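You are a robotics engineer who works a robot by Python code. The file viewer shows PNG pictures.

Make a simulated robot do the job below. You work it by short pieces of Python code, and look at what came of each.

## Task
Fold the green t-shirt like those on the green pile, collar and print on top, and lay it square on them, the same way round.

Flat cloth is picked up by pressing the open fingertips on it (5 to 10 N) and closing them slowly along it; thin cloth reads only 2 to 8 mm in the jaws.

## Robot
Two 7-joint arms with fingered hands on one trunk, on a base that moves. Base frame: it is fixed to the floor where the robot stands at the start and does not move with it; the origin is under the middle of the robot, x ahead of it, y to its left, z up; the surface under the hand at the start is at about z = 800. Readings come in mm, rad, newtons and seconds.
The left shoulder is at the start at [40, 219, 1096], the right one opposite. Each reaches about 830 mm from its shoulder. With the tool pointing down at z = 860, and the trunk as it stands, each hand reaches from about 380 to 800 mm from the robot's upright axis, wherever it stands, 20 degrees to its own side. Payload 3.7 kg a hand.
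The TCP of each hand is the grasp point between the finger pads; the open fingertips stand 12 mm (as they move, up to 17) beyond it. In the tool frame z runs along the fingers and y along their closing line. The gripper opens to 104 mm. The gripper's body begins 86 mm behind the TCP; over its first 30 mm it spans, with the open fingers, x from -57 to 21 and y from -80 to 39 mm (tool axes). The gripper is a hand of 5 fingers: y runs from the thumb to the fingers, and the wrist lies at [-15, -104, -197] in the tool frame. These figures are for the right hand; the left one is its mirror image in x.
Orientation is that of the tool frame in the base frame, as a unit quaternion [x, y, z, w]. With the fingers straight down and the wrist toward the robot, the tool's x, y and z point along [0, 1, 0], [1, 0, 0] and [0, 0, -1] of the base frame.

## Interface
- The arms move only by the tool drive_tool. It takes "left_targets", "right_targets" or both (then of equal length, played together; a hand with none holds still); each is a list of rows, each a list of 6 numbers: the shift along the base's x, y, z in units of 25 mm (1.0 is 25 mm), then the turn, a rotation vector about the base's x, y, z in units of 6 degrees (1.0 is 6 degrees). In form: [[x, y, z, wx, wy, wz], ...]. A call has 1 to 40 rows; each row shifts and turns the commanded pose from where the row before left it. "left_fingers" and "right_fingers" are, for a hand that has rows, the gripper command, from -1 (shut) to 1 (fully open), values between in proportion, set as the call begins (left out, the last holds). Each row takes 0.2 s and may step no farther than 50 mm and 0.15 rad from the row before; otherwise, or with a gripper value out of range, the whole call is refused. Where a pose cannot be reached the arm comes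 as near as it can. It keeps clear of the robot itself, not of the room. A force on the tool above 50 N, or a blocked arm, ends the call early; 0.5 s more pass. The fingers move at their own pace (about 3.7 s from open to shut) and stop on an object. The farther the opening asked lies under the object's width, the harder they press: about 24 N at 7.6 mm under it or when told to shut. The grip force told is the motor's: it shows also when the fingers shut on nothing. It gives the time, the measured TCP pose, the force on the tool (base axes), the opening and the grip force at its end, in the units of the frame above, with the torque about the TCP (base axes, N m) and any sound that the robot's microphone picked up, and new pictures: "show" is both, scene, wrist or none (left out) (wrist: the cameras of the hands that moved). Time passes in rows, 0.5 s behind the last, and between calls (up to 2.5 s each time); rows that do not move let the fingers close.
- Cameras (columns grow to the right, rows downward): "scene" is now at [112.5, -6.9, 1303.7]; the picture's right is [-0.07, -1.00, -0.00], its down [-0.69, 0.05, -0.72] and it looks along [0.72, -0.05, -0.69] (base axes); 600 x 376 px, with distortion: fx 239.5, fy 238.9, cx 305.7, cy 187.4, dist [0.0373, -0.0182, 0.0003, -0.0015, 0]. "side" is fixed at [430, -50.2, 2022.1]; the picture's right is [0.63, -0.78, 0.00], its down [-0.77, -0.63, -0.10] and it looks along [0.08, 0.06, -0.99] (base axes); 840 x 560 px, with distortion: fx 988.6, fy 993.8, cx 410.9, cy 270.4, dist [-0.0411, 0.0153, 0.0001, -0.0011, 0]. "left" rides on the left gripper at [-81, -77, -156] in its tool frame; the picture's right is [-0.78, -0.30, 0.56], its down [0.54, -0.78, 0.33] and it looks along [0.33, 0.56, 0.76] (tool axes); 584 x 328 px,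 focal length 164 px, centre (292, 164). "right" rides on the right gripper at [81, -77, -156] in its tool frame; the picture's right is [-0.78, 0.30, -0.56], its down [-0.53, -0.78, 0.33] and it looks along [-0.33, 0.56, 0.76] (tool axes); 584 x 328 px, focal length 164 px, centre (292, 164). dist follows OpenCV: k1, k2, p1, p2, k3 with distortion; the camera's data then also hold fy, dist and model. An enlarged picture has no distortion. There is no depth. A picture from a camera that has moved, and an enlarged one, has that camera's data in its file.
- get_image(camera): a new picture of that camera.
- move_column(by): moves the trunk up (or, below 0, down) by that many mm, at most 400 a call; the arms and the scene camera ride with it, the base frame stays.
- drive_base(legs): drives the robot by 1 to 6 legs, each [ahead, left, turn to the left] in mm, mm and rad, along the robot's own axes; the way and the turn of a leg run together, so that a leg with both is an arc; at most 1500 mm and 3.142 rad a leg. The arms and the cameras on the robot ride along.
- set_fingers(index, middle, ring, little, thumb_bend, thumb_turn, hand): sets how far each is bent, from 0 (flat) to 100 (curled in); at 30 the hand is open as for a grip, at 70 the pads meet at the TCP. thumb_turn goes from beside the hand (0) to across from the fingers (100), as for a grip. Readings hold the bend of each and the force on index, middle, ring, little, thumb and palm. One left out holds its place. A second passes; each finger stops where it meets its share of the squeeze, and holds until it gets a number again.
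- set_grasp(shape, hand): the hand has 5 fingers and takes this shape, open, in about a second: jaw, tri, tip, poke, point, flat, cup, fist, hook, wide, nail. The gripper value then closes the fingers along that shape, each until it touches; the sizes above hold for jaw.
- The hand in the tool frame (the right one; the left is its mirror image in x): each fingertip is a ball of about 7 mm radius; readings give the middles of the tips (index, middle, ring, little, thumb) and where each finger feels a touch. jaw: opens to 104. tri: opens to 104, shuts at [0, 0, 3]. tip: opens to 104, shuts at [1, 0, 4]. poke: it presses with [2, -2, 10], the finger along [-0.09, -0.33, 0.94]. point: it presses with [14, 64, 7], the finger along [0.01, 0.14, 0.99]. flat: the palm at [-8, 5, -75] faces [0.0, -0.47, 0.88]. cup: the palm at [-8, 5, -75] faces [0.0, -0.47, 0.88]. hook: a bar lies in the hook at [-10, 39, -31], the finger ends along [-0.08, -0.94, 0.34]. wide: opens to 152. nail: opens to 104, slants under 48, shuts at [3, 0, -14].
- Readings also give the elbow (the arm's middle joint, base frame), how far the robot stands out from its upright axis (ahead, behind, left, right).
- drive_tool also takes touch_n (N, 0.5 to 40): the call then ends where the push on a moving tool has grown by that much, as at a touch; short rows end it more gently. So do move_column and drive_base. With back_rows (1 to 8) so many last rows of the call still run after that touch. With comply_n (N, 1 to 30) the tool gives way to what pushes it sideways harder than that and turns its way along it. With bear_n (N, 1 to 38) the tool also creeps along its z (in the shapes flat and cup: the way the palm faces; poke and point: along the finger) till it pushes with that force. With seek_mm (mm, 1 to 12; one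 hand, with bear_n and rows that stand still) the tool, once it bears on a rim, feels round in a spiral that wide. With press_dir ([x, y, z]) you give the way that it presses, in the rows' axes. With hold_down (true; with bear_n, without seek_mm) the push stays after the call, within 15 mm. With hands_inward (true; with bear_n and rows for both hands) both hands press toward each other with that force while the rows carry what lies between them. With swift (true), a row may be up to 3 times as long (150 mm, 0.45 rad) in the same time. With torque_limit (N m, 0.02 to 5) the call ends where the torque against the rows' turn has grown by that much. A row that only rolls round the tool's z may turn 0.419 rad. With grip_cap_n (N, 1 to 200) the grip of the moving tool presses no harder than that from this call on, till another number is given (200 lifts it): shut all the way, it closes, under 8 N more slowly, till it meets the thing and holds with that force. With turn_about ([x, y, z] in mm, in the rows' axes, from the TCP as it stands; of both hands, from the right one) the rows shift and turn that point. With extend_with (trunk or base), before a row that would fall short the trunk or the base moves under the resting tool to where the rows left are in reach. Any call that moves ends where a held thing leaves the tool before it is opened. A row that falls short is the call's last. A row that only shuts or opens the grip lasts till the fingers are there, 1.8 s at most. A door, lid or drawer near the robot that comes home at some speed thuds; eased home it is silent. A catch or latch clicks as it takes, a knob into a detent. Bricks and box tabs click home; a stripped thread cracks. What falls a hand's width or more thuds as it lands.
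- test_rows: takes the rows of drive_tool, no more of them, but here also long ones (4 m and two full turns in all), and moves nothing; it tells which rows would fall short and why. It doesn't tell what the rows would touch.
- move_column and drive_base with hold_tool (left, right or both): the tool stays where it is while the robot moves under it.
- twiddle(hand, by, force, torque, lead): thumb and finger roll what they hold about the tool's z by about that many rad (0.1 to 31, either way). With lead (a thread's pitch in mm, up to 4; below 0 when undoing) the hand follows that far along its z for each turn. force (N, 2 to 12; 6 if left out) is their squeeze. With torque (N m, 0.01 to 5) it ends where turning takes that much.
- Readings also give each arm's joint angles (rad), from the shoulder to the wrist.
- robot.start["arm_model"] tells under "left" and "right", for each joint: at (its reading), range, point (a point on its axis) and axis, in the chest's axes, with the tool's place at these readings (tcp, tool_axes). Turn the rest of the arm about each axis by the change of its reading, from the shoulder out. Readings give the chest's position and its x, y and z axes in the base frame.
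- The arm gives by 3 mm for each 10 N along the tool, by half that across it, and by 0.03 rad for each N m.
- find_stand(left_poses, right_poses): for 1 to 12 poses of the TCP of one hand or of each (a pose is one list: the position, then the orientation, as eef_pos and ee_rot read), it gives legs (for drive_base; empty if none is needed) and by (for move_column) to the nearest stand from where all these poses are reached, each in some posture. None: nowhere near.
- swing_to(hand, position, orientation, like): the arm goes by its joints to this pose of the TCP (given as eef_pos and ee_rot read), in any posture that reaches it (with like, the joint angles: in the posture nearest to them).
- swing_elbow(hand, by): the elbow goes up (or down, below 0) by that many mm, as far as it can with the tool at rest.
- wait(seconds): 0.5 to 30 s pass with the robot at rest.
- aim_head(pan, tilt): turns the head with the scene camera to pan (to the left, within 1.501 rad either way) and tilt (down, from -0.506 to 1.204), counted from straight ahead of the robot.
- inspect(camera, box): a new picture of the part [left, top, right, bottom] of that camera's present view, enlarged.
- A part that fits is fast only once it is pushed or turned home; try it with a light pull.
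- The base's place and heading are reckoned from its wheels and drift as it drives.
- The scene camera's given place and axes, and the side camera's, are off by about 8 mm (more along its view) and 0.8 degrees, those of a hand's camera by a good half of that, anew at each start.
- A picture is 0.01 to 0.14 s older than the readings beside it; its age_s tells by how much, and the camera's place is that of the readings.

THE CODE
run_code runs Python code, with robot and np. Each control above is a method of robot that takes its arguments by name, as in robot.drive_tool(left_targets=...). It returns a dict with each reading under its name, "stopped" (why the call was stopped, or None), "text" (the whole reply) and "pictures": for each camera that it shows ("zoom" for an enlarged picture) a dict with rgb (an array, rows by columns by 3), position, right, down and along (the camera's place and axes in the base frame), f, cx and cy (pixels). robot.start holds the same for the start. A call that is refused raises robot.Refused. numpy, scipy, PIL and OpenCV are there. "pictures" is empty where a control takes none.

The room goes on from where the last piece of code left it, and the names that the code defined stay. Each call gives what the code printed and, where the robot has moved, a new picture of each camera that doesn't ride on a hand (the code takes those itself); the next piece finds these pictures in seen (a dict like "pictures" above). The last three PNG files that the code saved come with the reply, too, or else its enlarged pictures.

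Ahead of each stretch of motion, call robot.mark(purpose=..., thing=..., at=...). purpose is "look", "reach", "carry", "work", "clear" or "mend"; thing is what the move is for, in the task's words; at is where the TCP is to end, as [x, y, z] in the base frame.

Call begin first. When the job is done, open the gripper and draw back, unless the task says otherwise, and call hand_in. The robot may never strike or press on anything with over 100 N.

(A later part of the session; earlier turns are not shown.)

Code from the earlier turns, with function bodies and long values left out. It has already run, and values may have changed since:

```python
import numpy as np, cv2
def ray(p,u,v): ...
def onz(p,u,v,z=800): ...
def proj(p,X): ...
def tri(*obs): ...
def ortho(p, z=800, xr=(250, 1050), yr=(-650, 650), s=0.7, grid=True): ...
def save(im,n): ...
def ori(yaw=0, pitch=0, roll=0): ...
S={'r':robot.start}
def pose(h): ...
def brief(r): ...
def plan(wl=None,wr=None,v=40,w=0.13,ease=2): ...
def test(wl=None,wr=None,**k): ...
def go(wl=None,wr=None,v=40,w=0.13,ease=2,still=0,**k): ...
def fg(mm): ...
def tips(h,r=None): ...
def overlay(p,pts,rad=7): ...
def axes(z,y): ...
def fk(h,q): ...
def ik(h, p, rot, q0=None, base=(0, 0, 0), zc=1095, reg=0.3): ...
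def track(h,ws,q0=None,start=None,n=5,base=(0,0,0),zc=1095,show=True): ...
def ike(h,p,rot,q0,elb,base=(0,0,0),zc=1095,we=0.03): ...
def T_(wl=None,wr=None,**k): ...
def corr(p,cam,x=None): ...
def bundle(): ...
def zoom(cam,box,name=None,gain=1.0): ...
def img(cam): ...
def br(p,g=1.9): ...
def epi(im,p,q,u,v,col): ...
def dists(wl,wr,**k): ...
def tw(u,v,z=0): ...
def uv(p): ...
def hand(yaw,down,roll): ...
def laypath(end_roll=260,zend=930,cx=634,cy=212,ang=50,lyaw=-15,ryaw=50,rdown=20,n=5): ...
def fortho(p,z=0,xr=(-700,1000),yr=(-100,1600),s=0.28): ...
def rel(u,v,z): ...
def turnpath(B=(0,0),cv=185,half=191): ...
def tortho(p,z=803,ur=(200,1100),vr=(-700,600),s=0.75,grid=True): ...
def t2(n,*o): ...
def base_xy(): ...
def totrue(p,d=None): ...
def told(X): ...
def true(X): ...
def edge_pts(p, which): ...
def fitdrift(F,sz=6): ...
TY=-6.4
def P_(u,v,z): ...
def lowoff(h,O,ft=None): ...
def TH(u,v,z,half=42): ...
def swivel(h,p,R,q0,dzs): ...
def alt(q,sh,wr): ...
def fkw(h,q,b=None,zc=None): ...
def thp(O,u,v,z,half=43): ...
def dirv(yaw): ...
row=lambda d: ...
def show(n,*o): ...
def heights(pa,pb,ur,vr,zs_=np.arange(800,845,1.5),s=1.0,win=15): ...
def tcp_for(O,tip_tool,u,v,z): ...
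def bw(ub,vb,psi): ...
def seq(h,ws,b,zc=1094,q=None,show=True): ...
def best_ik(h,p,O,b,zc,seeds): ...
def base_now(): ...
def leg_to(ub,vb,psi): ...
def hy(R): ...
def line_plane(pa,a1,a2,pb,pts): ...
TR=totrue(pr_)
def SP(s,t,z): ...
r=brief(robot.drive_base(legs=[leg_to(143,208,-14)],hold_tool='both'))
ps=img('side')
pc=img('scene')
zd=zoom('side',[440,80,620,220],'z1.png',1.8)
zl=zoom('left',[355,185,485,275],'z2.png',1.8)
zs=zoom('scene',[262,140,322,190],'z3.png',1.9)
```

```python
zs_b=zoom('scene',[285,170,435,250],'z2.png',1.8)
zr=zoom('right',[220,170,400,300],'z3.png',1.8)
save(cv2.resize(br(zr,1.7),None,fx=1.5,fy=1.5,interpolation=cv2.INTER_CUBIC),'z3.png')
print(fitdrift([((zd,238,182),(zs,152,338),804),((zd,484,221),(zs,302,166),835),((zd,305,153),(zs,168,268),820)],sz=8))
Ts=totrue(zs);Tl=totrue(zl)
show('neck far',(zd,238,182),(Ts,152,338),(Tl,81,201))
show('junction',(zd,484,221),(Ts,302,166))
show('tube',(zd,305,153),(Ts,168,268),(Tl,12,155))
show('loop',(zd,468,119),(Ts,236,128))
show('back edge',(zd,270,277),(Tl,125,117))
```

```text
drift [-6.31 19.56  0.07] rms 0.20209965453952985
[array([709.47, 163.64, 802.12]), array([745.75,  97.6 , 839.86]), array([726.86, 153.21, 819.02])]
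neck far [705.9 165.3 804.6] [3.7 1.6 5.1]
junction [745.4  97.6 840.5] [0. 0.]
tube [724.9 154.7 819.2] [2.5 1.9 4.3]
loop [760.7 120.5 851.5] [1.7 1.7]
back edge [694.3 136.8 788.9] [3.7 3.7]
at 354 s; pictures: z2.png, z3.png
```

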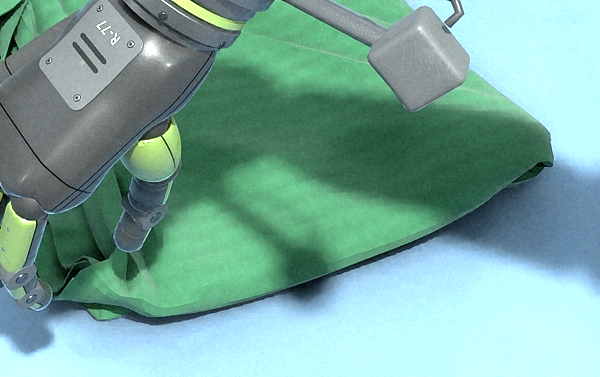

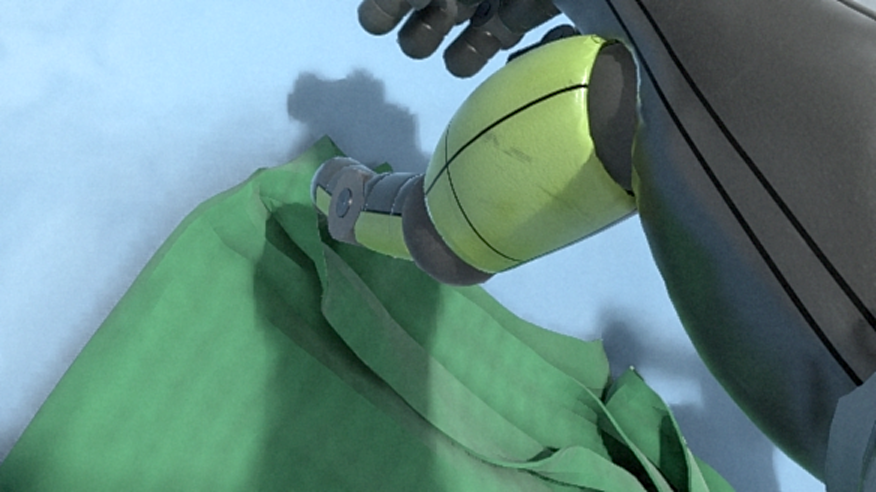

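```python
zn=zoom('side',[560,370,660,440],'z1.png',1.5)
print(fitdrift([((zd,238,182),(zs,152,338),804),((zd,484,221),(zs,302,166),838),((zd,305,153),(zs,168,268),820),((ps,602,418),(zs_b,550,163),815)],sz=8))
Ob=ori(TY-84,0,5)
ws=[(P_(752,108,872),ori(TY-78,2,3)),(P_(750,100,845),Ob),(P_(750,101,830),Ob),(P_(747,135,827),Ob),(P_(743,178,826),Ob),(P_(740,190,850),Ob),(P_(738,185,880),Ob)]
t=T_(ws,None)
robot.mark(purpose='mend',thing='curled far hem corner of the green t-shirt',at=ws[4][0].tolist())
r=go(ws[:3],None,v=14,ease=1)
r=go(ws[3:],None,v=10,ease=1)
zd=zoom('side',[430,60,630,220],'z1.png',1.8)
zl=zoom('left',[270,100,470,230],'z2.png',1.7)
zs=zoom('scene',[255,135,325,190],'z3.png',1.8)
```

```text
drift [-3.29  6.89  1.17] rms 0.46206613582826384
[array([708.28, 162.67, 808.6 ]), array([744.24,  97.67, 846.81]), array([725.64, 152.52, 825.23]), array([ 552.56, -194.29,  813.04])]
9 9 every row is in reach
t 356.2 stopped: None
  left [756.8, -1.5, 830.4] F [-0.3, 0.3, 0.3] gap 40.7 grip 0.0 ff [0.1, 0.1, 0.1, 0.0, 0.1, 0.0]
  right [524.6, 48.3, 886.0] F [0.0, 0.7, -0.4] gap 38.9 grip 0.1 ff [0.1, 0.0, 0.1, 0.1, 0.0, 0.0]
   left joints allow a turn about the tool's z of: [0.524, -2.618] | stops so far: 1
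t 359.7 stopped: None
  left [755.2, 83.2, 879.5] F [-0.2, 0.7, -0.3] gap 40.0 grip 0.1 ff [0.0, 0.0, 0.0, 0.1, 0.0, 0.0]
  right [524.7, 48.7, 885.9] F [-0.2, 0.4, -0.3] gap 38.9 grip 0.2 ff [0.0, 0.0, 0.0, 0.0, 0.0, 0.1]
   left joints allow a turn about the tool's z of: [1.047, -3.316] | stops so far: 1
at 360 s; pictures: scene, side, z1.png, z2.png, z3.png
```

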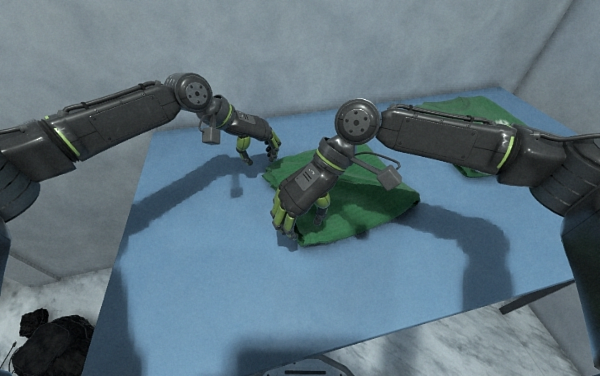

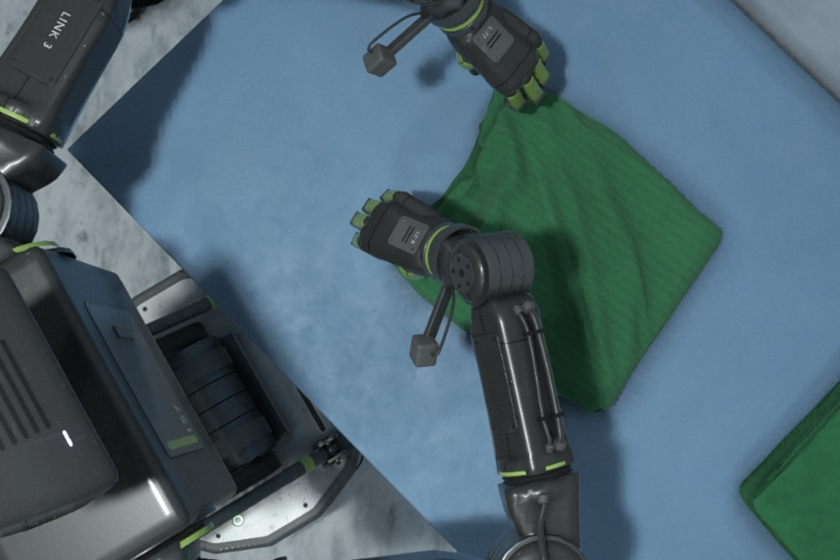

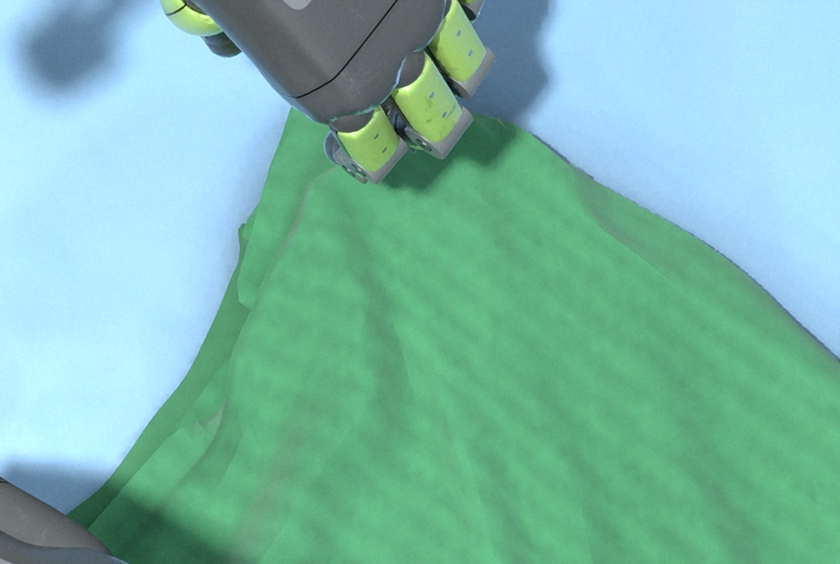

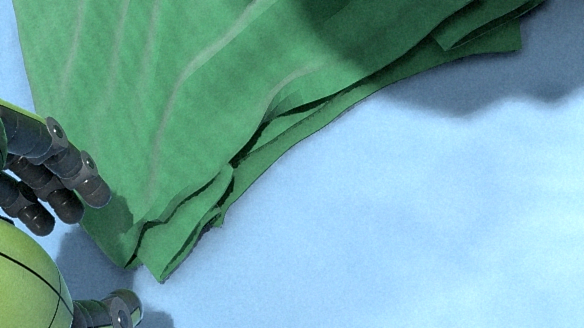

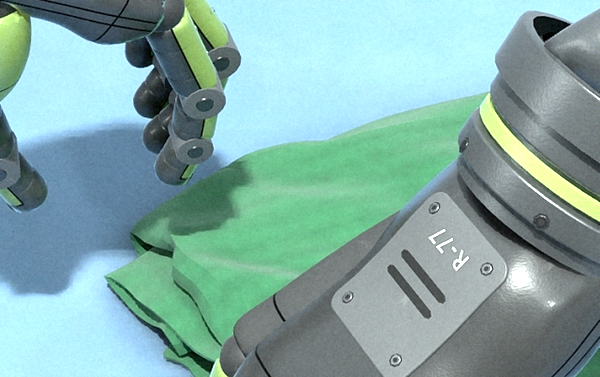

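```python
robot.mark(purpose='reach',thing='near shoulder of the folded green t-shirt',at=P_(530,135,820).tolist())
ws=[(P_(500,140,895),ori(TY+40,4)),(P_(480,170,885),ori(TY-40,8))]
t=T_(None,ws)
print(t['text'][:300])
if 'every row' in t['text']:
    r=go(None,ws,v=30,w=0.145,right_fingers=fg(56))
    print(r['right_joint angles'])
    ps=img('side'); save(tortho(ps,815,(450,850),(-280,270),1.8),'ortho.png')
    zs=zoom('scene',[250,135,430,255],'z1.png',1.7)
    pr_=img('right'); save(cv2.resize(br(pr_,1.5),None,fx=1.6,fy=1.6,interpolation=cv2.INTER_CUBIC),'r.png')
```

```text
22 22 every row is in reach
every row is in reach
right fingertips at the last pose, as now bent (base frame): [[521.0, 86.0, 885.0], [509.0, 75.0, 885.0], [497.0, 63.0, 889.0], [485.0, 53.0, 902.0], [479.0, 122.0, 878.0]]
t 364.1 stopped: None
  left [755.5, 83.7, 878.9] F [-0.3, 0.1, 0.1] gap 40.0 grip 0.2 ff [0.1, 0.0, 0.0, 0.1, 0.0, 0.0]
  right [498.0, 102.2, 885.0] F [0.1, -0.1, -0.2] gap 55.0 grip 0.1 ff [0.1, 0.0, 0.1, 0.1, 0.1, 0.0]
   right joints allow a turn about the tool's z of: [0.524, -1.92] | stops so far: 1
[1.712, -0.113, -1.747, 2.065, 1.185, -2.005, 2.546]
at 364 s; pictures: scene, side, ortho.png, z1.png, r.png
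```

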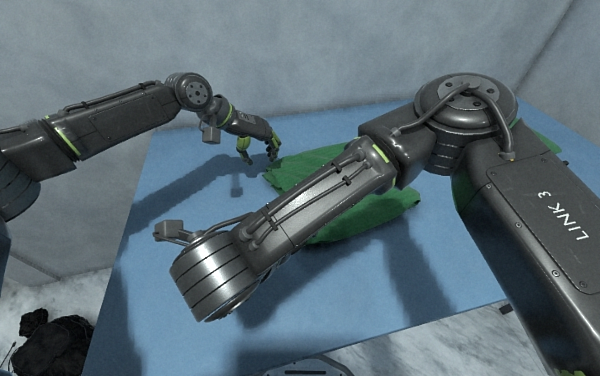

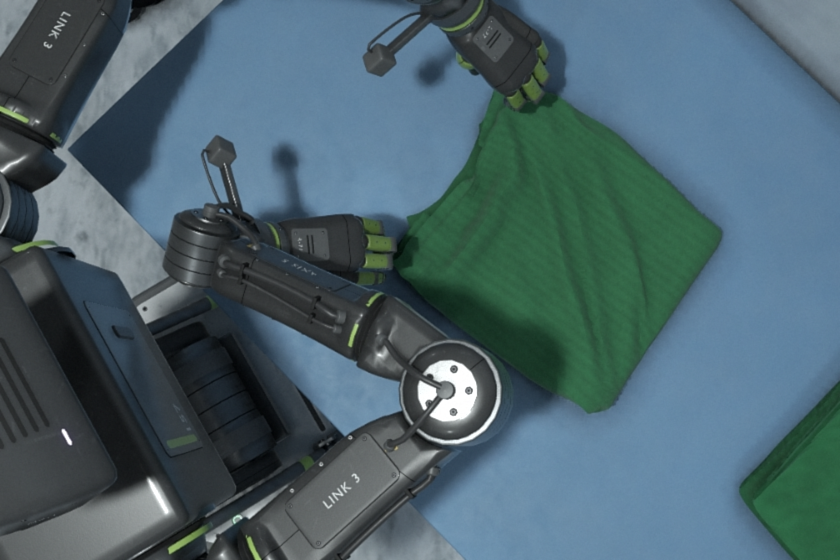

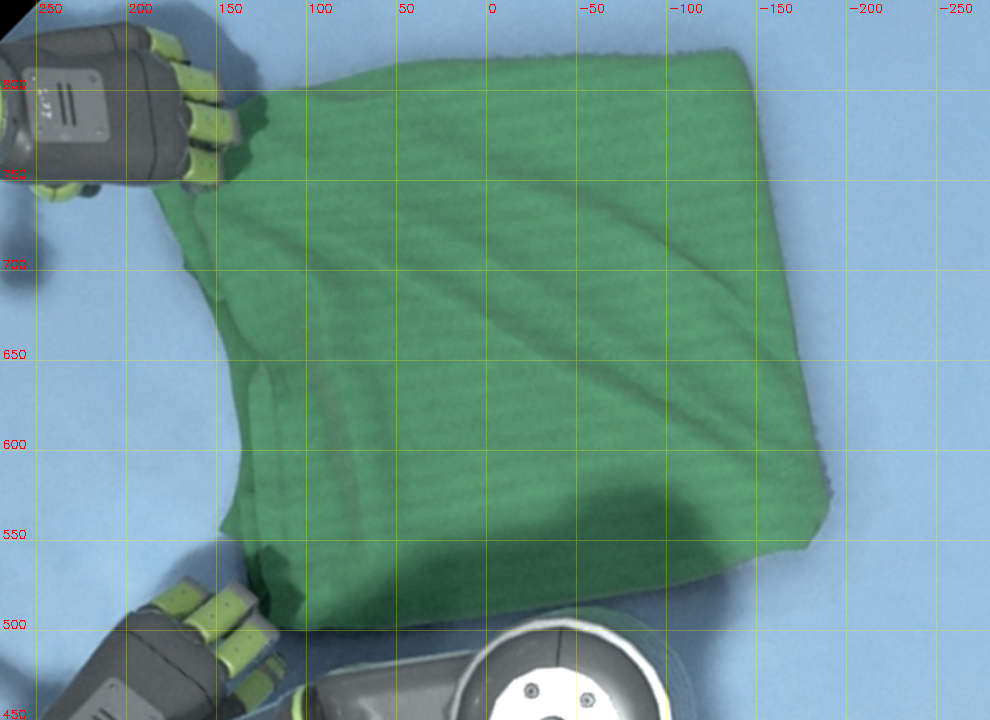

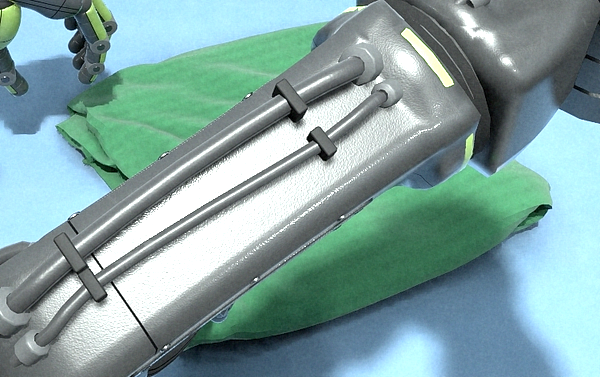

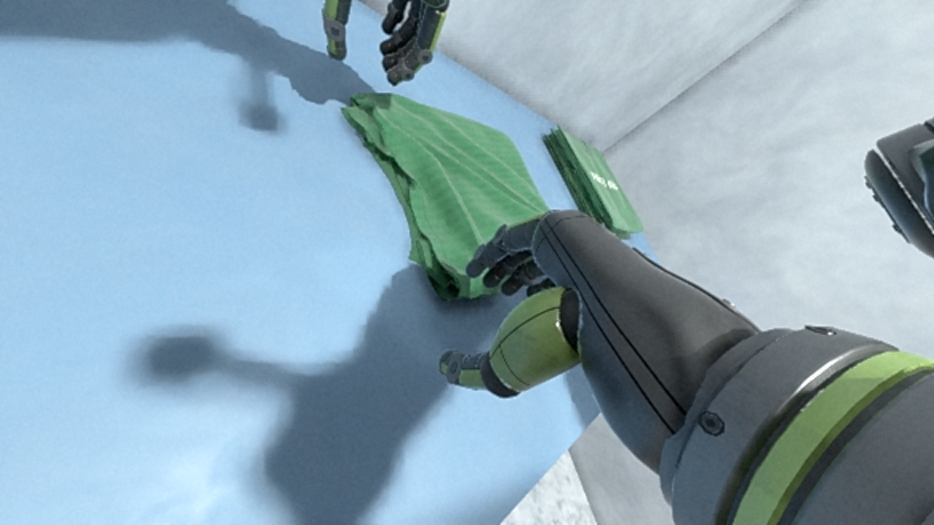

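```python
zl=zoom('left',[290,160,380,225],'z1.png',1.8)
zs=zoom('scene',[255,160,305,195],'z2.png',1.9)
zr=zoom('right',[235,125,335,200],'z3.png',1.9)
```

```text
at 364 s; pictures: z1.png, z2.png, z3.png
```

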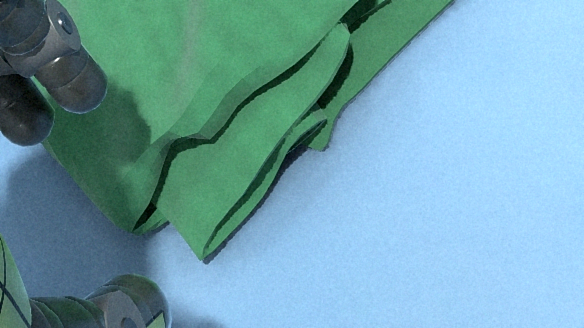

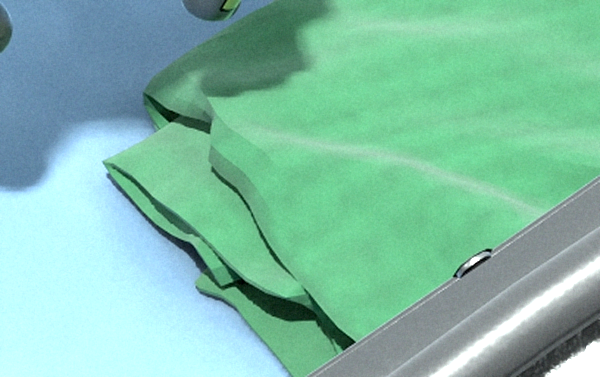

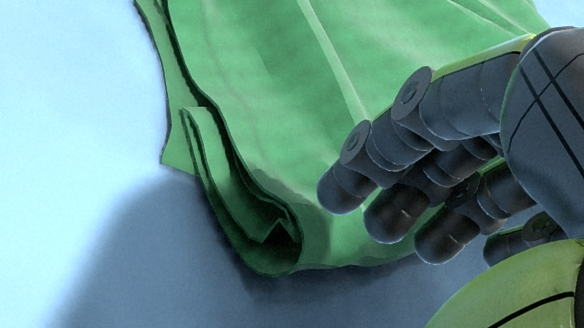

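```python
Tl,Ts,Tr=totrue(zl),totrue(zs),totrue(zr)
show('flap tip',(Tl,205,262),(Ts,105,163))
show('fold corner',(Tl,134,231),(Ts,144,95))
show('neck far',(Tl,322,150),(Ts,198,289))
show('flap inner',(Tl,342,24),(Ts,303,297))
show('flap low',(Tl,322,112),(Ts,230,281))
show('base edge',(Tl,205,139),(Ts,211,160))
for n,px,z_ in [('near neck',(162,162),804),('near flap inner',(184,108),820),('near corner',(265,272),812),('near corner top',(300,240),830)]:
    print(n,uv(onz(Tr,*px,z_)).round())
ps=img('side')
zd=zoom('side',[380,190,470,290],'z1.png',1.9)
```

```text
flap tip [752.2 189.9 805.4] [3.6 3.6]
fold corner [770.2 175.7 811. ] [2.8 2.8]
neck far [708.5 171.2 798.8] [2.6 2.6]
flap inner [685.4 146.1 814.3] [2.1 2.1]
flap low [702.6 163.2 805.8] [2.8 2.8]
base edge [733.9 161.6 818.7] [2.2 2.2]
near neck [560. 157. 804.]
near flap inner [575. 152. 820.]
near corner [509. 131. 812.]
near corner top [515. 125. 830.]
at 364 s; pictures: z1.png
```

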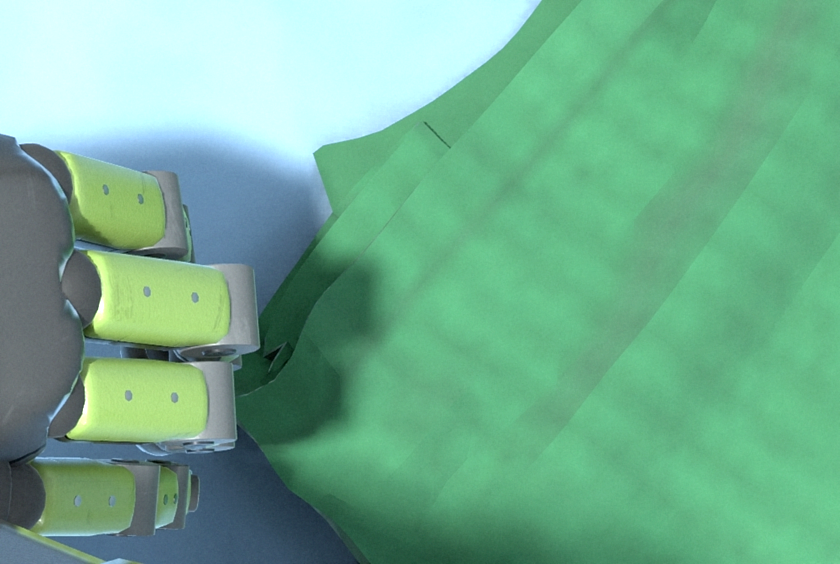

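```python
ax=np.array([-0.136,0.991]);lt=np.array([0.991,0.136]);N_=np.array([629,157.]);AY=7.8
def st(s,t): return N_+s*ax+t*lt
bn=base_now();print(bn,S['r']['chest position']);b=bw(*bn)
for zc in (1095,1160,1220):
    print('zc',zc)
    for yr_ in (-45,-58):
        q,o=seq('right',[(480,170,885,ori(TY-40,8)),(*st(-15,-108),822,ori(TY+yr_,20)),(*st(-42,-98),817,ori(TY+yr_,7)),(*st(-60,-92),817,ori(TY+yr_,18)),(*st(-110,-92),1000,ori(TY+yr_+10,10))],b,zc,show=False);print('  R',yr_,np.round(o),q)
    for yl_ in (-92,-102):
        q,o=seq('left',[(738,185,880,ori(TY-84,0,5)),(*st(-5,106),822,ori(TY+yl_,20)),(*st(-42,100),817,ori(TY+yl_,7)),(*st(-60,96),817,ori(TY+yl_,18)),(*st(-110,96),1000,ori(TY+yl_+10,10))],b,zc,show=False);print('  L',yl_,np.round(o),q)
for yr_ in (-45,-55):
    ws=[(P_(*st(-15,-108),822),ori(TY+yr_,20)),(P_(*st(-42,-98),817),ori(TY+yr_,7)),(P_(*st(-60,-92),817),ori(TY+yr_,18)),(P_(*st(-110,-92),1000),ori(TY+yr_+10,10))]
    t=T_(None,ws)
```

```text
(np.float64(143.72435330461528), np.float64(209.71397038604226), np.float64(-14.262877277188009)) [172.8, 185.8, 1093.1]
zc 1095
  R -45 [0. 0. 0. 0. 0.] [ 2.08  0.39 -1.79  2.11  1.23 -1.7   2.03]
  R -58 [0. 0. 0. 0. 0.] [ 2.1   0.28 -1.82  2.01  1.35 -1.8   2.21]
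  L -92 [0. 0. 0. 0. 0.] [ 1.65  0.34 -1.44  1.03  1.96 -1.03 -0.56]
  L -102 [0. 0. 0. 0. 0.] [ 1.64  0.26 -1.38  0.84  2.06 -1.18 -0.83]
zc 1160
  R -45 [0. 0. 0. 0. 0.] [ 1.99  0.34 -1.92  2.15  1.1  -1.64  2.17]
  R -58 [0. 0. 0. 0. 0.] [ 1.95  0.26 -1.88  2.05  1.21 -1.79  2.31]
  L -92 [0. 0. 0. 0. 0.] [ 1.54  0.36 -1.46  1.07  1.93 -0.93 -0.6 ]
  L -102 [0. 0. 0. 0. 0.] [ 1.52  0.28 -1.39  0.89  2.03 -1.09 -0.88]
zc 1220
  R -45 [0. 0. 0. 0. 0.] [ 1.91  0.28 -2.07  2.14  0.98 -1.57  2.29]
  R -58 [0. 0. 0. 0. 0.] [ 1.82  0.23 -1.97  2.04  1.08 -1.76  2.4 ]
  L -92 [0. 0. 0. 0. 0.] [ 1.44  0.35 -1.48  1.06  1.91 -0.85 -0.66]
  L -102 [0. 0. 0. 5. 0.] [ 1.42  0.28 -1.4   0.88  2.01 -1.02 -0.95]
13 13 every row is in reach
13 13 every row is in reach
at 364 s; pictures: scene, side
```

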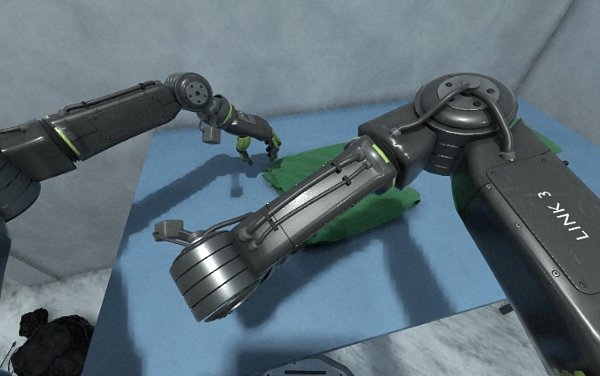

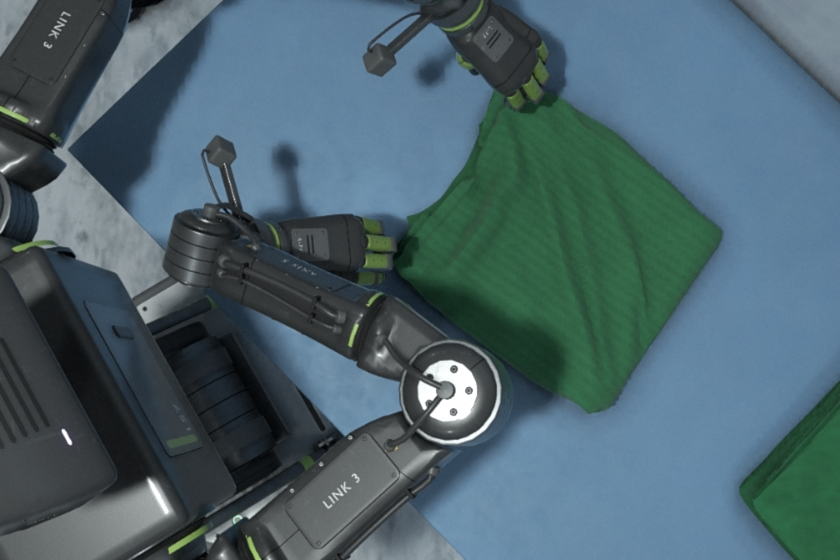

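```python
G0=46
th_t=np.array([0,-(G0/2+7.5),2.7])
def TT(O,s,t,z): return P_(*st(s,t),z)-O.apply(th_t)
OLs_=ori(TY-98,24);ORs_=ori(TY-62,24)
robot.mark(purpose='reach',thing='shoulders of the folded green t-shirt',at=P_(*st(-58,97),817).tolist())
wl=[(TT(OLs_,34,119,850),OLs_),(TT(OLs_,30,118,818),OLs_)]
wr=[(TT(ORs_,14,-120,850),ORs_),(TT(ORs_,8,-118,818),ORs_)]
t=T_(wl,wr)
r=go(wl,wr,v=18,w=0.13,ease=1,left_fingers=fg(G0),right_fingers=fg(G0))
print(r['left_fingertips'][4],r['right_fingertips'][4],r['right_joint angles'])
zl=zoom('left',[250,130,400,240],'z1.png',1.7)
zr=zoom('right',[190,130,340,240],'z2.png',1.8)
save(overlay(zl,[P_(*st(*x),806) for x in [(0,76),(-25,106),(-32,127),(-15,108)]],2),'z1.png')
save(overlay(zr,[P_(*st(*x),806) for x in [(0,-74),(-25,-106),(-33,-128),(-15,-109)]],2),'z2.png')
```

```text
7 7 every row is in reach
t 366.5 stopped: None
  left [754.3, 73.1, 833.7] F [-0.5, 1.1, 0.4] gap 44.9 grip 0.0 ff [0.0, 0.1, 0.1, 0.1, 0.0, 0.1]
  right [535.3, 51.5, 833.1] F [-0.2, -0.2, -0.3] gap 45.5 grip 0.1 ff [0.0, 0.0, 0.0, 0.0, 0.0, 0.0]
   left joints allow a turn about the tool's z of: [0.524, -0.698] | right joints allow a turn about the tool's z of: [0.175, -2.269] | stops so far: 1
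[-0.2, -31.3, 3.0] [0.1, -31.2, 3.1] [1.721, -0.307, -2.087, 1.733, 1.3, -2.014, 2.824]
at 367 s; pictures: scene, side, z1.png, z2.png
```

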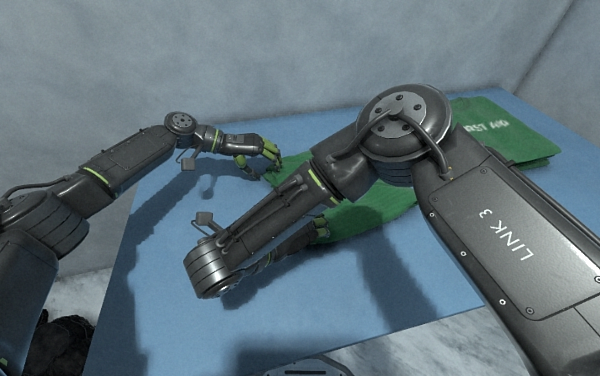

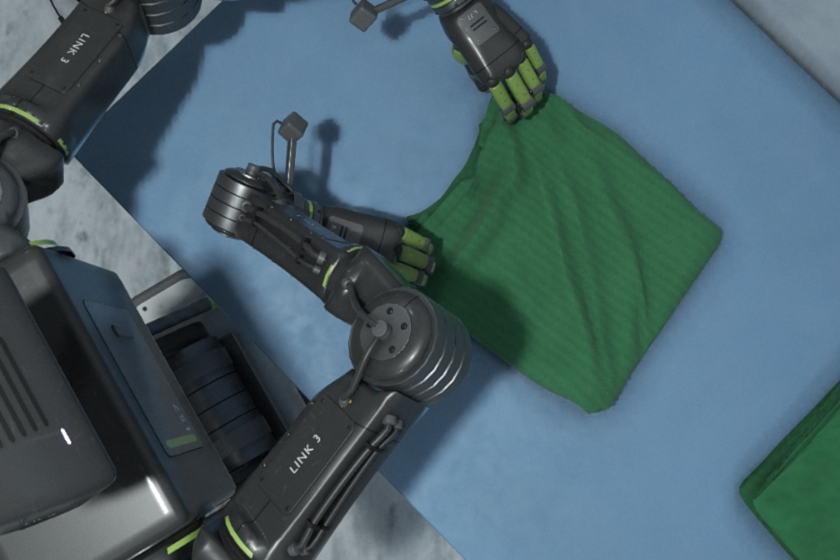

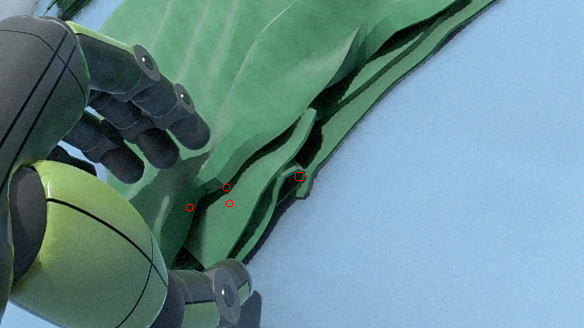

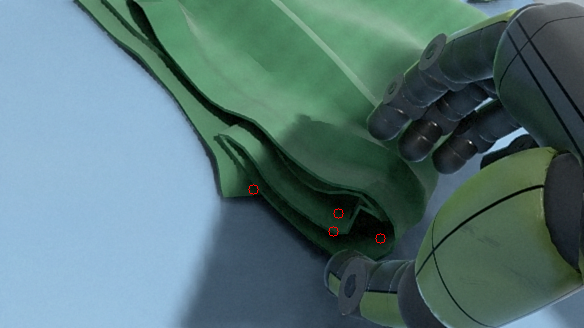

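```python
def to_st(X): q=uv(X)[:2]-N_;return np.array([q@ax,q@lt])
dL=to_st(onz(totrue(zl),304,196,804))-[0,76];dR=to_st(onz(totrue(zr),221,197,804))-[0,-74]
print(dL,dR)
pL,RL=pose('left');pR,RR=pose('right')
r=go([(pL-[0,0,11],RL)],[(pR-[0,0,11],RR)],v=3,ease=0,touch_n=2)
r=brief(robot.drive_tool(left_targets=[[0]*6]*3,right_targets=[[0]*6]*3,bear_n=3,press_dir=[0,0,-1]))
print([ (to_st(true(tips(h)[4])).round(1),tips(h)[4][2].round(1)) for h in ('left','right')])
```

```text
[8.38 3.36] [11.79  5.42]
t 367.9 stopped: stopped in row 4 (left hand): the force on the tool changed by as much as was asked; the commanded pose now lies on the row's line, as far along as the tool got
  left [754.7, 72.6, 827.1] F [-0.1, 1.3, 1.2] gap 44.9 grip 0.1 ff [0.0, 0.0, 0.0, 0.1, 0.7, 0.0]
  right [535.7, 52.2, 826.7] F [0.0, -0.4, -0.3] gap 45.5 grip 0.1 ff [0.0, 0.1, 0.1, 0.0, 0.1, 0.0]
   left joints allow a turn about the tool's z of: [0.524, -0.698] | right joints allow a turn about the tool's z of: [0.175, -2.269] | stops so far: 1 | stopped in row 4 (left hand): the force on the tool changed by as much as was asked; the commanded pose now lies on the row's line, as far along as the tool got
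t 368.8 stopped: None
  left [753.9, 73.1, 826.8] F [0.5, 1.3, 3.5] gap 45.5 grip 0.1 ff [0.0, 0.0, 0.0, 0.1, 3.1, 0.0]
  right [535.2, 52.4, 825.0] F [-0.1, 0.2, 2.5] gap 45.3 grip 0.1 ff [0.0, 0.0, 0.0, 0.0, 2.9, 0.1]
   left joints allow a turn about the tool's z of: [0.524, -0.698] | right joints allow a turn about the tool's z of: [0.175, -2.269] | stops so far: 1
[(array([ 28. , 117.7]), np.float64(811.2)), (array([   8.1, -117.5]), np.float64(810.5))]
at 369 s; pictures: scene, side
```

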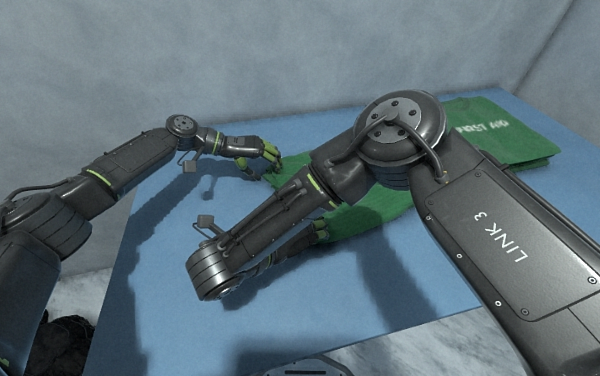

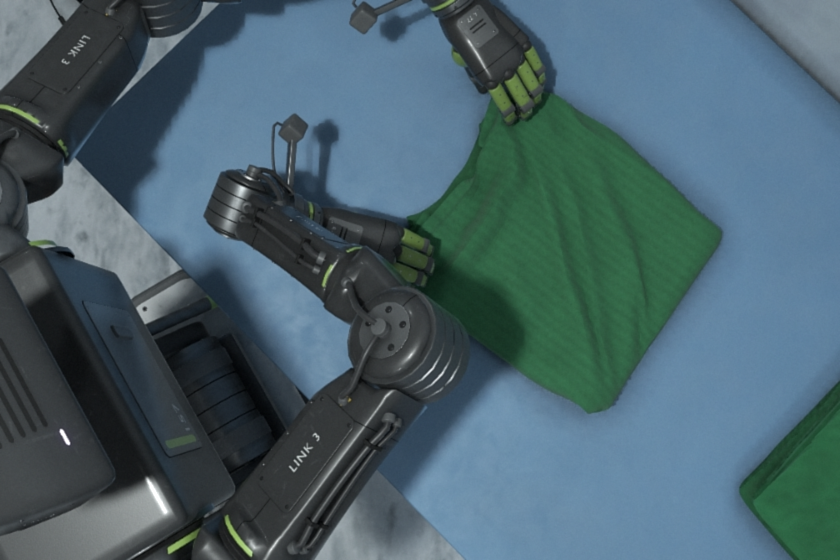

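```python
def slide(h,s,t,n):
    th=tips(h)[4];d=P_(*st(s,t),th[2])-th;return [row(d/n)]*n+[[0]*6]
r=brief(robot.drive_tool(left_targets=slide('left',-10,109,6),right_targets=slide('right',-7,-108,6),bear_n=3,press_dir=[0,0,-1]))
print([ (to_st(true(tips(h)[4])).round(1),tips(h)[4][2].round(1)) for h in ('left','right')])
zl=zoom('left',[250,130,400,240],'z1.png',1.7)
zr=zoom('right',[190,130,340,240],'z2.png',1.8)
zs=zoom('scene',[240,140,310,195],'z3.png',1.8)
```

```text
t 370.7 stopped: None
  left [745.3, 35.4, 827.4] F [-0.9, 1.7, 2.3] gap 45.5 grip 0.1 ff [0.0, 0.1, 0.0, 0.0, 1.7, 0.0]
  right [544.7, 37.8, 826.0] F [-0.7, 0.7, 2.8] gap 46.0 grip 0.1 ff [0.0, 0.1, 0.0, 0.1, 3.1, 0.0]
   left joints allow a turn about the tool's z of: [0.524, -0.698] | right joints allow a turn about the tool's z of: [0.175, -2.269] | stops so far: 1
[(array([ -7.7, 108.3]), np.float64(811.9)), (array([  -6.1, -109. ]), np.float64(810.6))]
at 371 s; pictures: scene, side, z1.png, z2.png, z3.png
```

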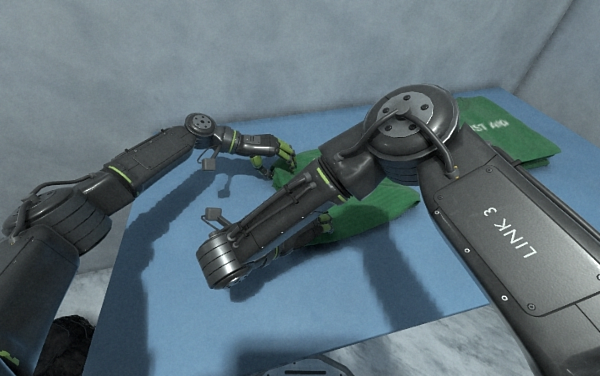

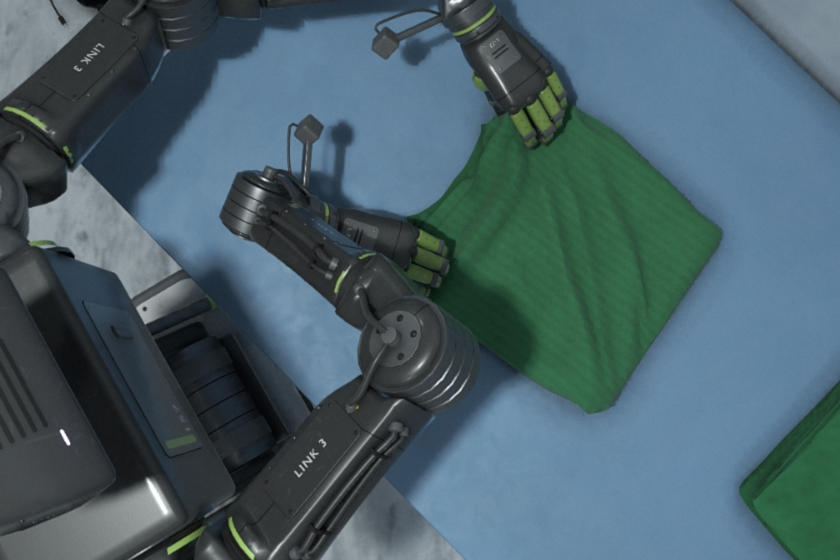

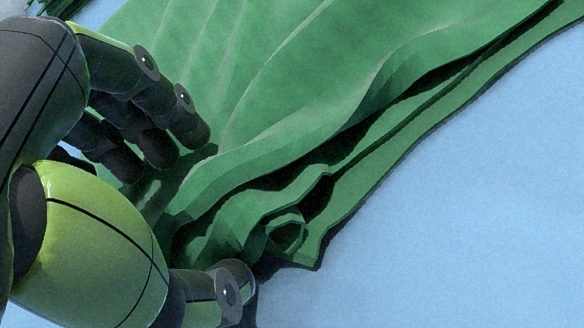

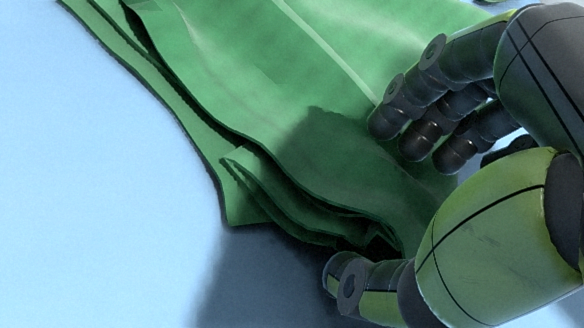

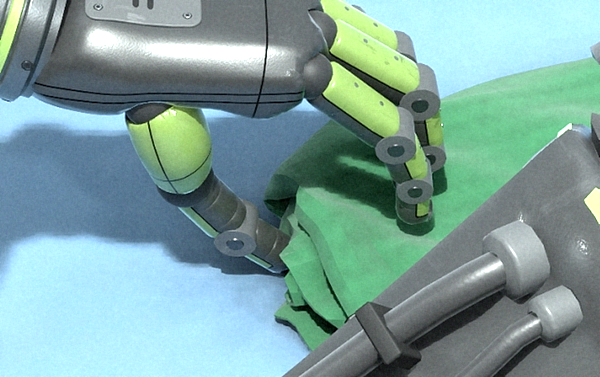

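```python
def rows_from(h,poses):
    p,R=pose(h);out=[]
    for p1,R1 in poses:
        out.append(list((p1-p)/25)+list(np.degrees((R1*R.inv()).as_rotvec())/6));p,R=p1,R1
    return out
YAW={'left':TY-98,'right':TY-62}
def tipdown(h,pits):
    th=tips(h)[4];tt=np.array(S['r'][h+'_fingertips'][4],float)
    return rows_from(h,[(th-ori(YAW[h],p).apply(tt),ori(YAW[h],p)) for p in pits])
pits=[21,17,13,10,8,7.5]
r=brief(robot.drive_tool(left_targets=tipdown('left',pits)+[[0]*6]*3,right_targets=tipdown('right',pits)+[[0]*6]*3,bear_n=6,press_dir=[0,0,-1]))
for h in ('left','right'): print(h,[(to_st(true(x)).round(),x[2].round(1)) for x in tips(h)[[0,1,2,4]]])
zl=zoom('left',[250,130,400,240],'z1.png',1.7)
zr=zoom('right',[190,130,340,240],'z2.png',1.8)
zs=zoom('scene',[240,140,310,195],'z3.png',1.8)
```

```text
t 373.0 stopped: None
  left [745.2, 31.5, 817.8] F [-0.5, 1.4, 6.1] gap 46.7 grip 0.0 ff [0.0, 0.0, 0.1, 0.1, 3.7, 0.0]
  right [546.2, 34.2, 817.4] F [0.0, -0.2, 5.0] gap 46.0 grip 0.0 ff [0.1, 0.0, 0.1, 0.0, 2.6, 0.0]
   left joints allow a turn about the tool's z of: [0.524, -0.698] | right joints allow a turn about the tool's z of: [0.524, -2.094] | stops so far: 1
left [(array([-65.,  87.]), np.float64(817.9)), (array([-70., 104.]), np.float64(818.0)), (array([-74., 120.]), np.float64(821.3)), (array([ -8., 110.]), np.float64(810.7))]
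right [(array([-61., -81.]), np.float64(817.3)), (array([-67., -98.]), np.float64(817.4)), (array([ -73., -112.]), np.float64(821.3)), (array([  -7., -109.]), np.float64(810.3))]
at 373 s; pictures: scene, side, z1.png, z2.png, z3.png
```

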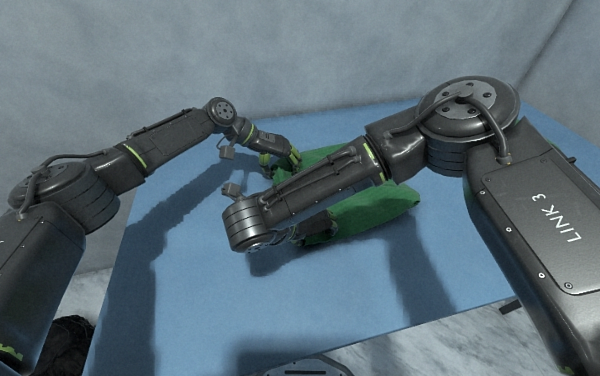

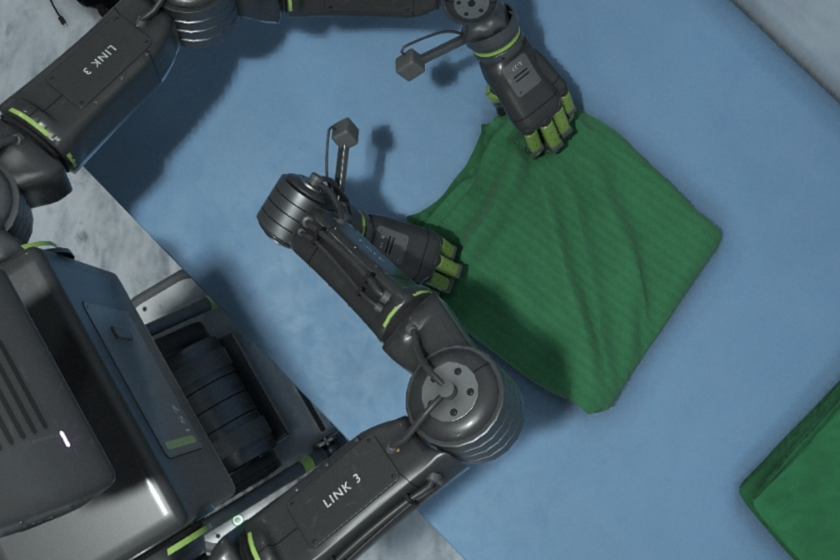

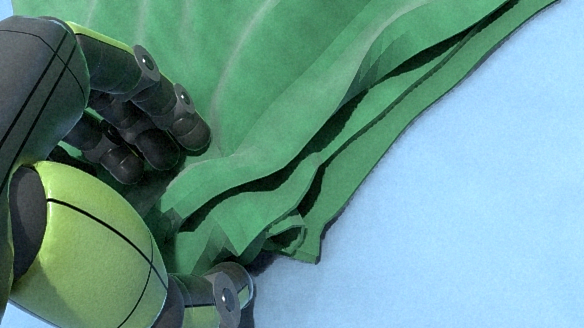

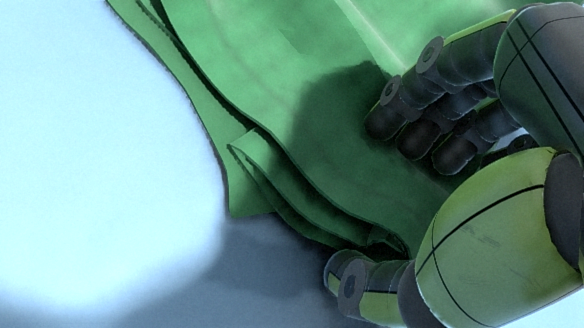

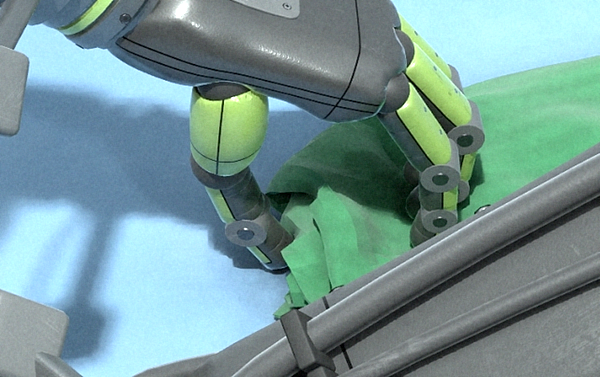

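```python
def closing(h):
    p,R=pose(h);y=hy(R);ps_=[]
    for k,pt in enumerate([9.3,10.7,12.2,14,16.5,19,20.5]):
        ps_.append((p+y*2.5*(k+1),ori(YAW[h],pt)))
    return rows_from(h,ps_)+[[0]*6]*4
r=brief(robot.drive_tool(left_targets=closing('left'),right_targets=closing('right'),left_fingers=-1,right_fingers=-1,bear_n=7,press_dir=[0,0,-1]))
print(r['left_fingertips'],r['right_fingertips'])
zl=zoom('left',[250,130,400,240],'z1.png',1.7)
zr=zoom('right',[190,130,340,240],'z2.png',1.8)
zs=zoom('scene',[240,140,310,195],'z3.png',1.8)
```

```text
t 375.9 stopped: None
  left [740.9, 14.7, 820.6] F [-0.3, 1.1, 6.0] gap 0.0 grip 23.5 ff [0.0, 0.0, 0.0, 0.0, 0.0, 0.0]
  right [552.5, 18.6, 818.4] F [0.4, 0.9, 4.8] gap 0.0 grip 24.0 ff [0.0, 0.0, 0.0, 0.1, 0.0, 0.0]
   left joints allow a turn about the tool's z of: [0.524, -0.524] | right joints allow a turn about the tool's z of: [0.349, -2.094] | stops so far: 1
[[-7.2, 4.8, 5.5], [11.2, 3.8, 3.4], [28.0, 1.9, 1.0], [43.3, 1.2, -12.9], [-1.0, -15.4, 3.0]] [[5.3, 5.6, 4.9], [-9.9, 5.6, 4.5], [-28.4, 2.4, 1.5], [-43.7, 1.7, -11.6], [0.3, -13.1, 3.3]]
at 376 s; pictures: scene, side, z1.png, z2.png, z3.png
```

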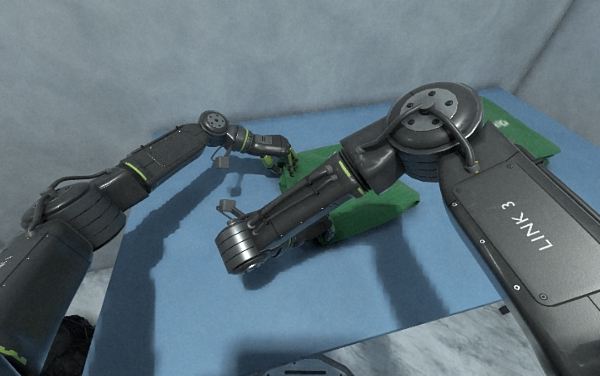

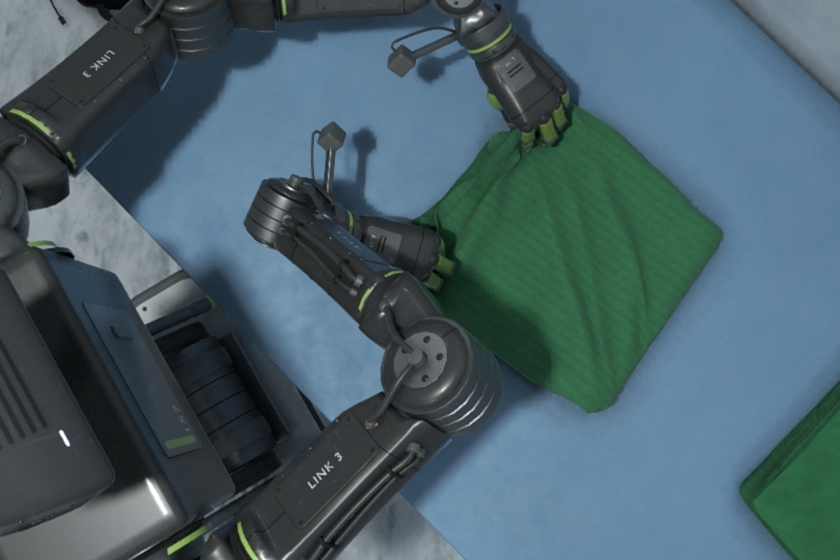

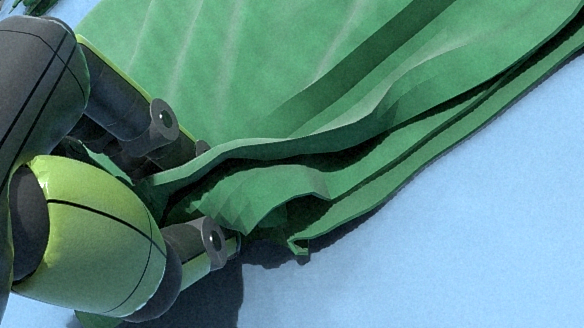

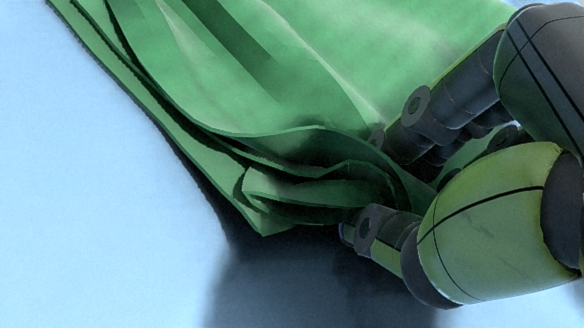

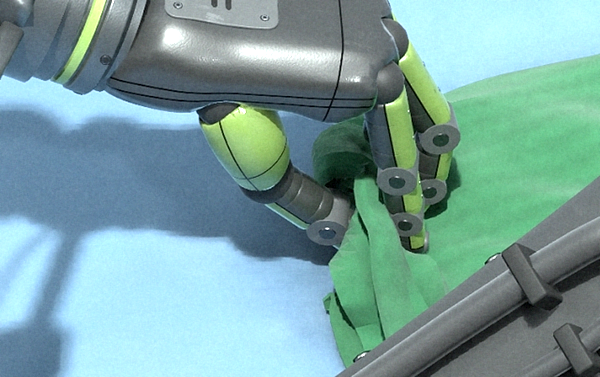

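```python
robot.mark(purpose='carry',thing='folded green t-shirt, to the green pile',at=P_(865,-410,885).tolist())
pL,RL=pose('left');pR,RR=pose('right')
print(to_st(true(pL)),to_st(true(pR)))
r=go([(P_(*st(-56,101),895),ori(TY-96,16))],[(P_(*st(-54,-101),895),ori(TY-60,16))],v=16,ease=1)
print(r['left_fingertips'],r['right_fingertips'])
zl=zoom('left',[250,100,470,260],'z1.png',1.7)
zr=zoom('right',[130,100,350,260],'z2.png',1.8)
zs=zoom('scene',[240,125,330,195],'z3.png',1.8)
```

```text
[-55.08  97.08] [-50.36 -91.35]
t 377.7 stopped: None
  left [744.8, 14.9, 891.0] F [-1.2, 0.7, -0.2] gap 0.0 grip 24.3 ff [0.1, 0.0, 0.0, 0.1, 0.0, 0.0]
  right [543.3, 14.1, 893.3] F [0.7, -0.2, -0.3] gap 0.0 grip 24.4 ff [0.0, 0.0, 0.0, 0.1, 0.0, 0.0]
   left joints allow a turn about the tool's z of: [0.524, -3.316] | right joints allow a turn about the tool's z of: [0.524, -5.411] | stops so far: 1
[[-6.2, 3.7, 5.4], [12.8, 3.2, 3.6], [28.0, 1.9, 1.0], [43.3, 1.2, -12.9], [-1.0, -15.4, 3.0]] [[5.8, 4.1, 4.5], [-10.1, 5.2, 5.1], [-28.4, 2.4, 1.5], [-43.7, 1.7, -11.6], [0.3, -13.1, 3.3]]
at 378 s; pictures: scene, side, z1.png, z2.png, z3.png
```

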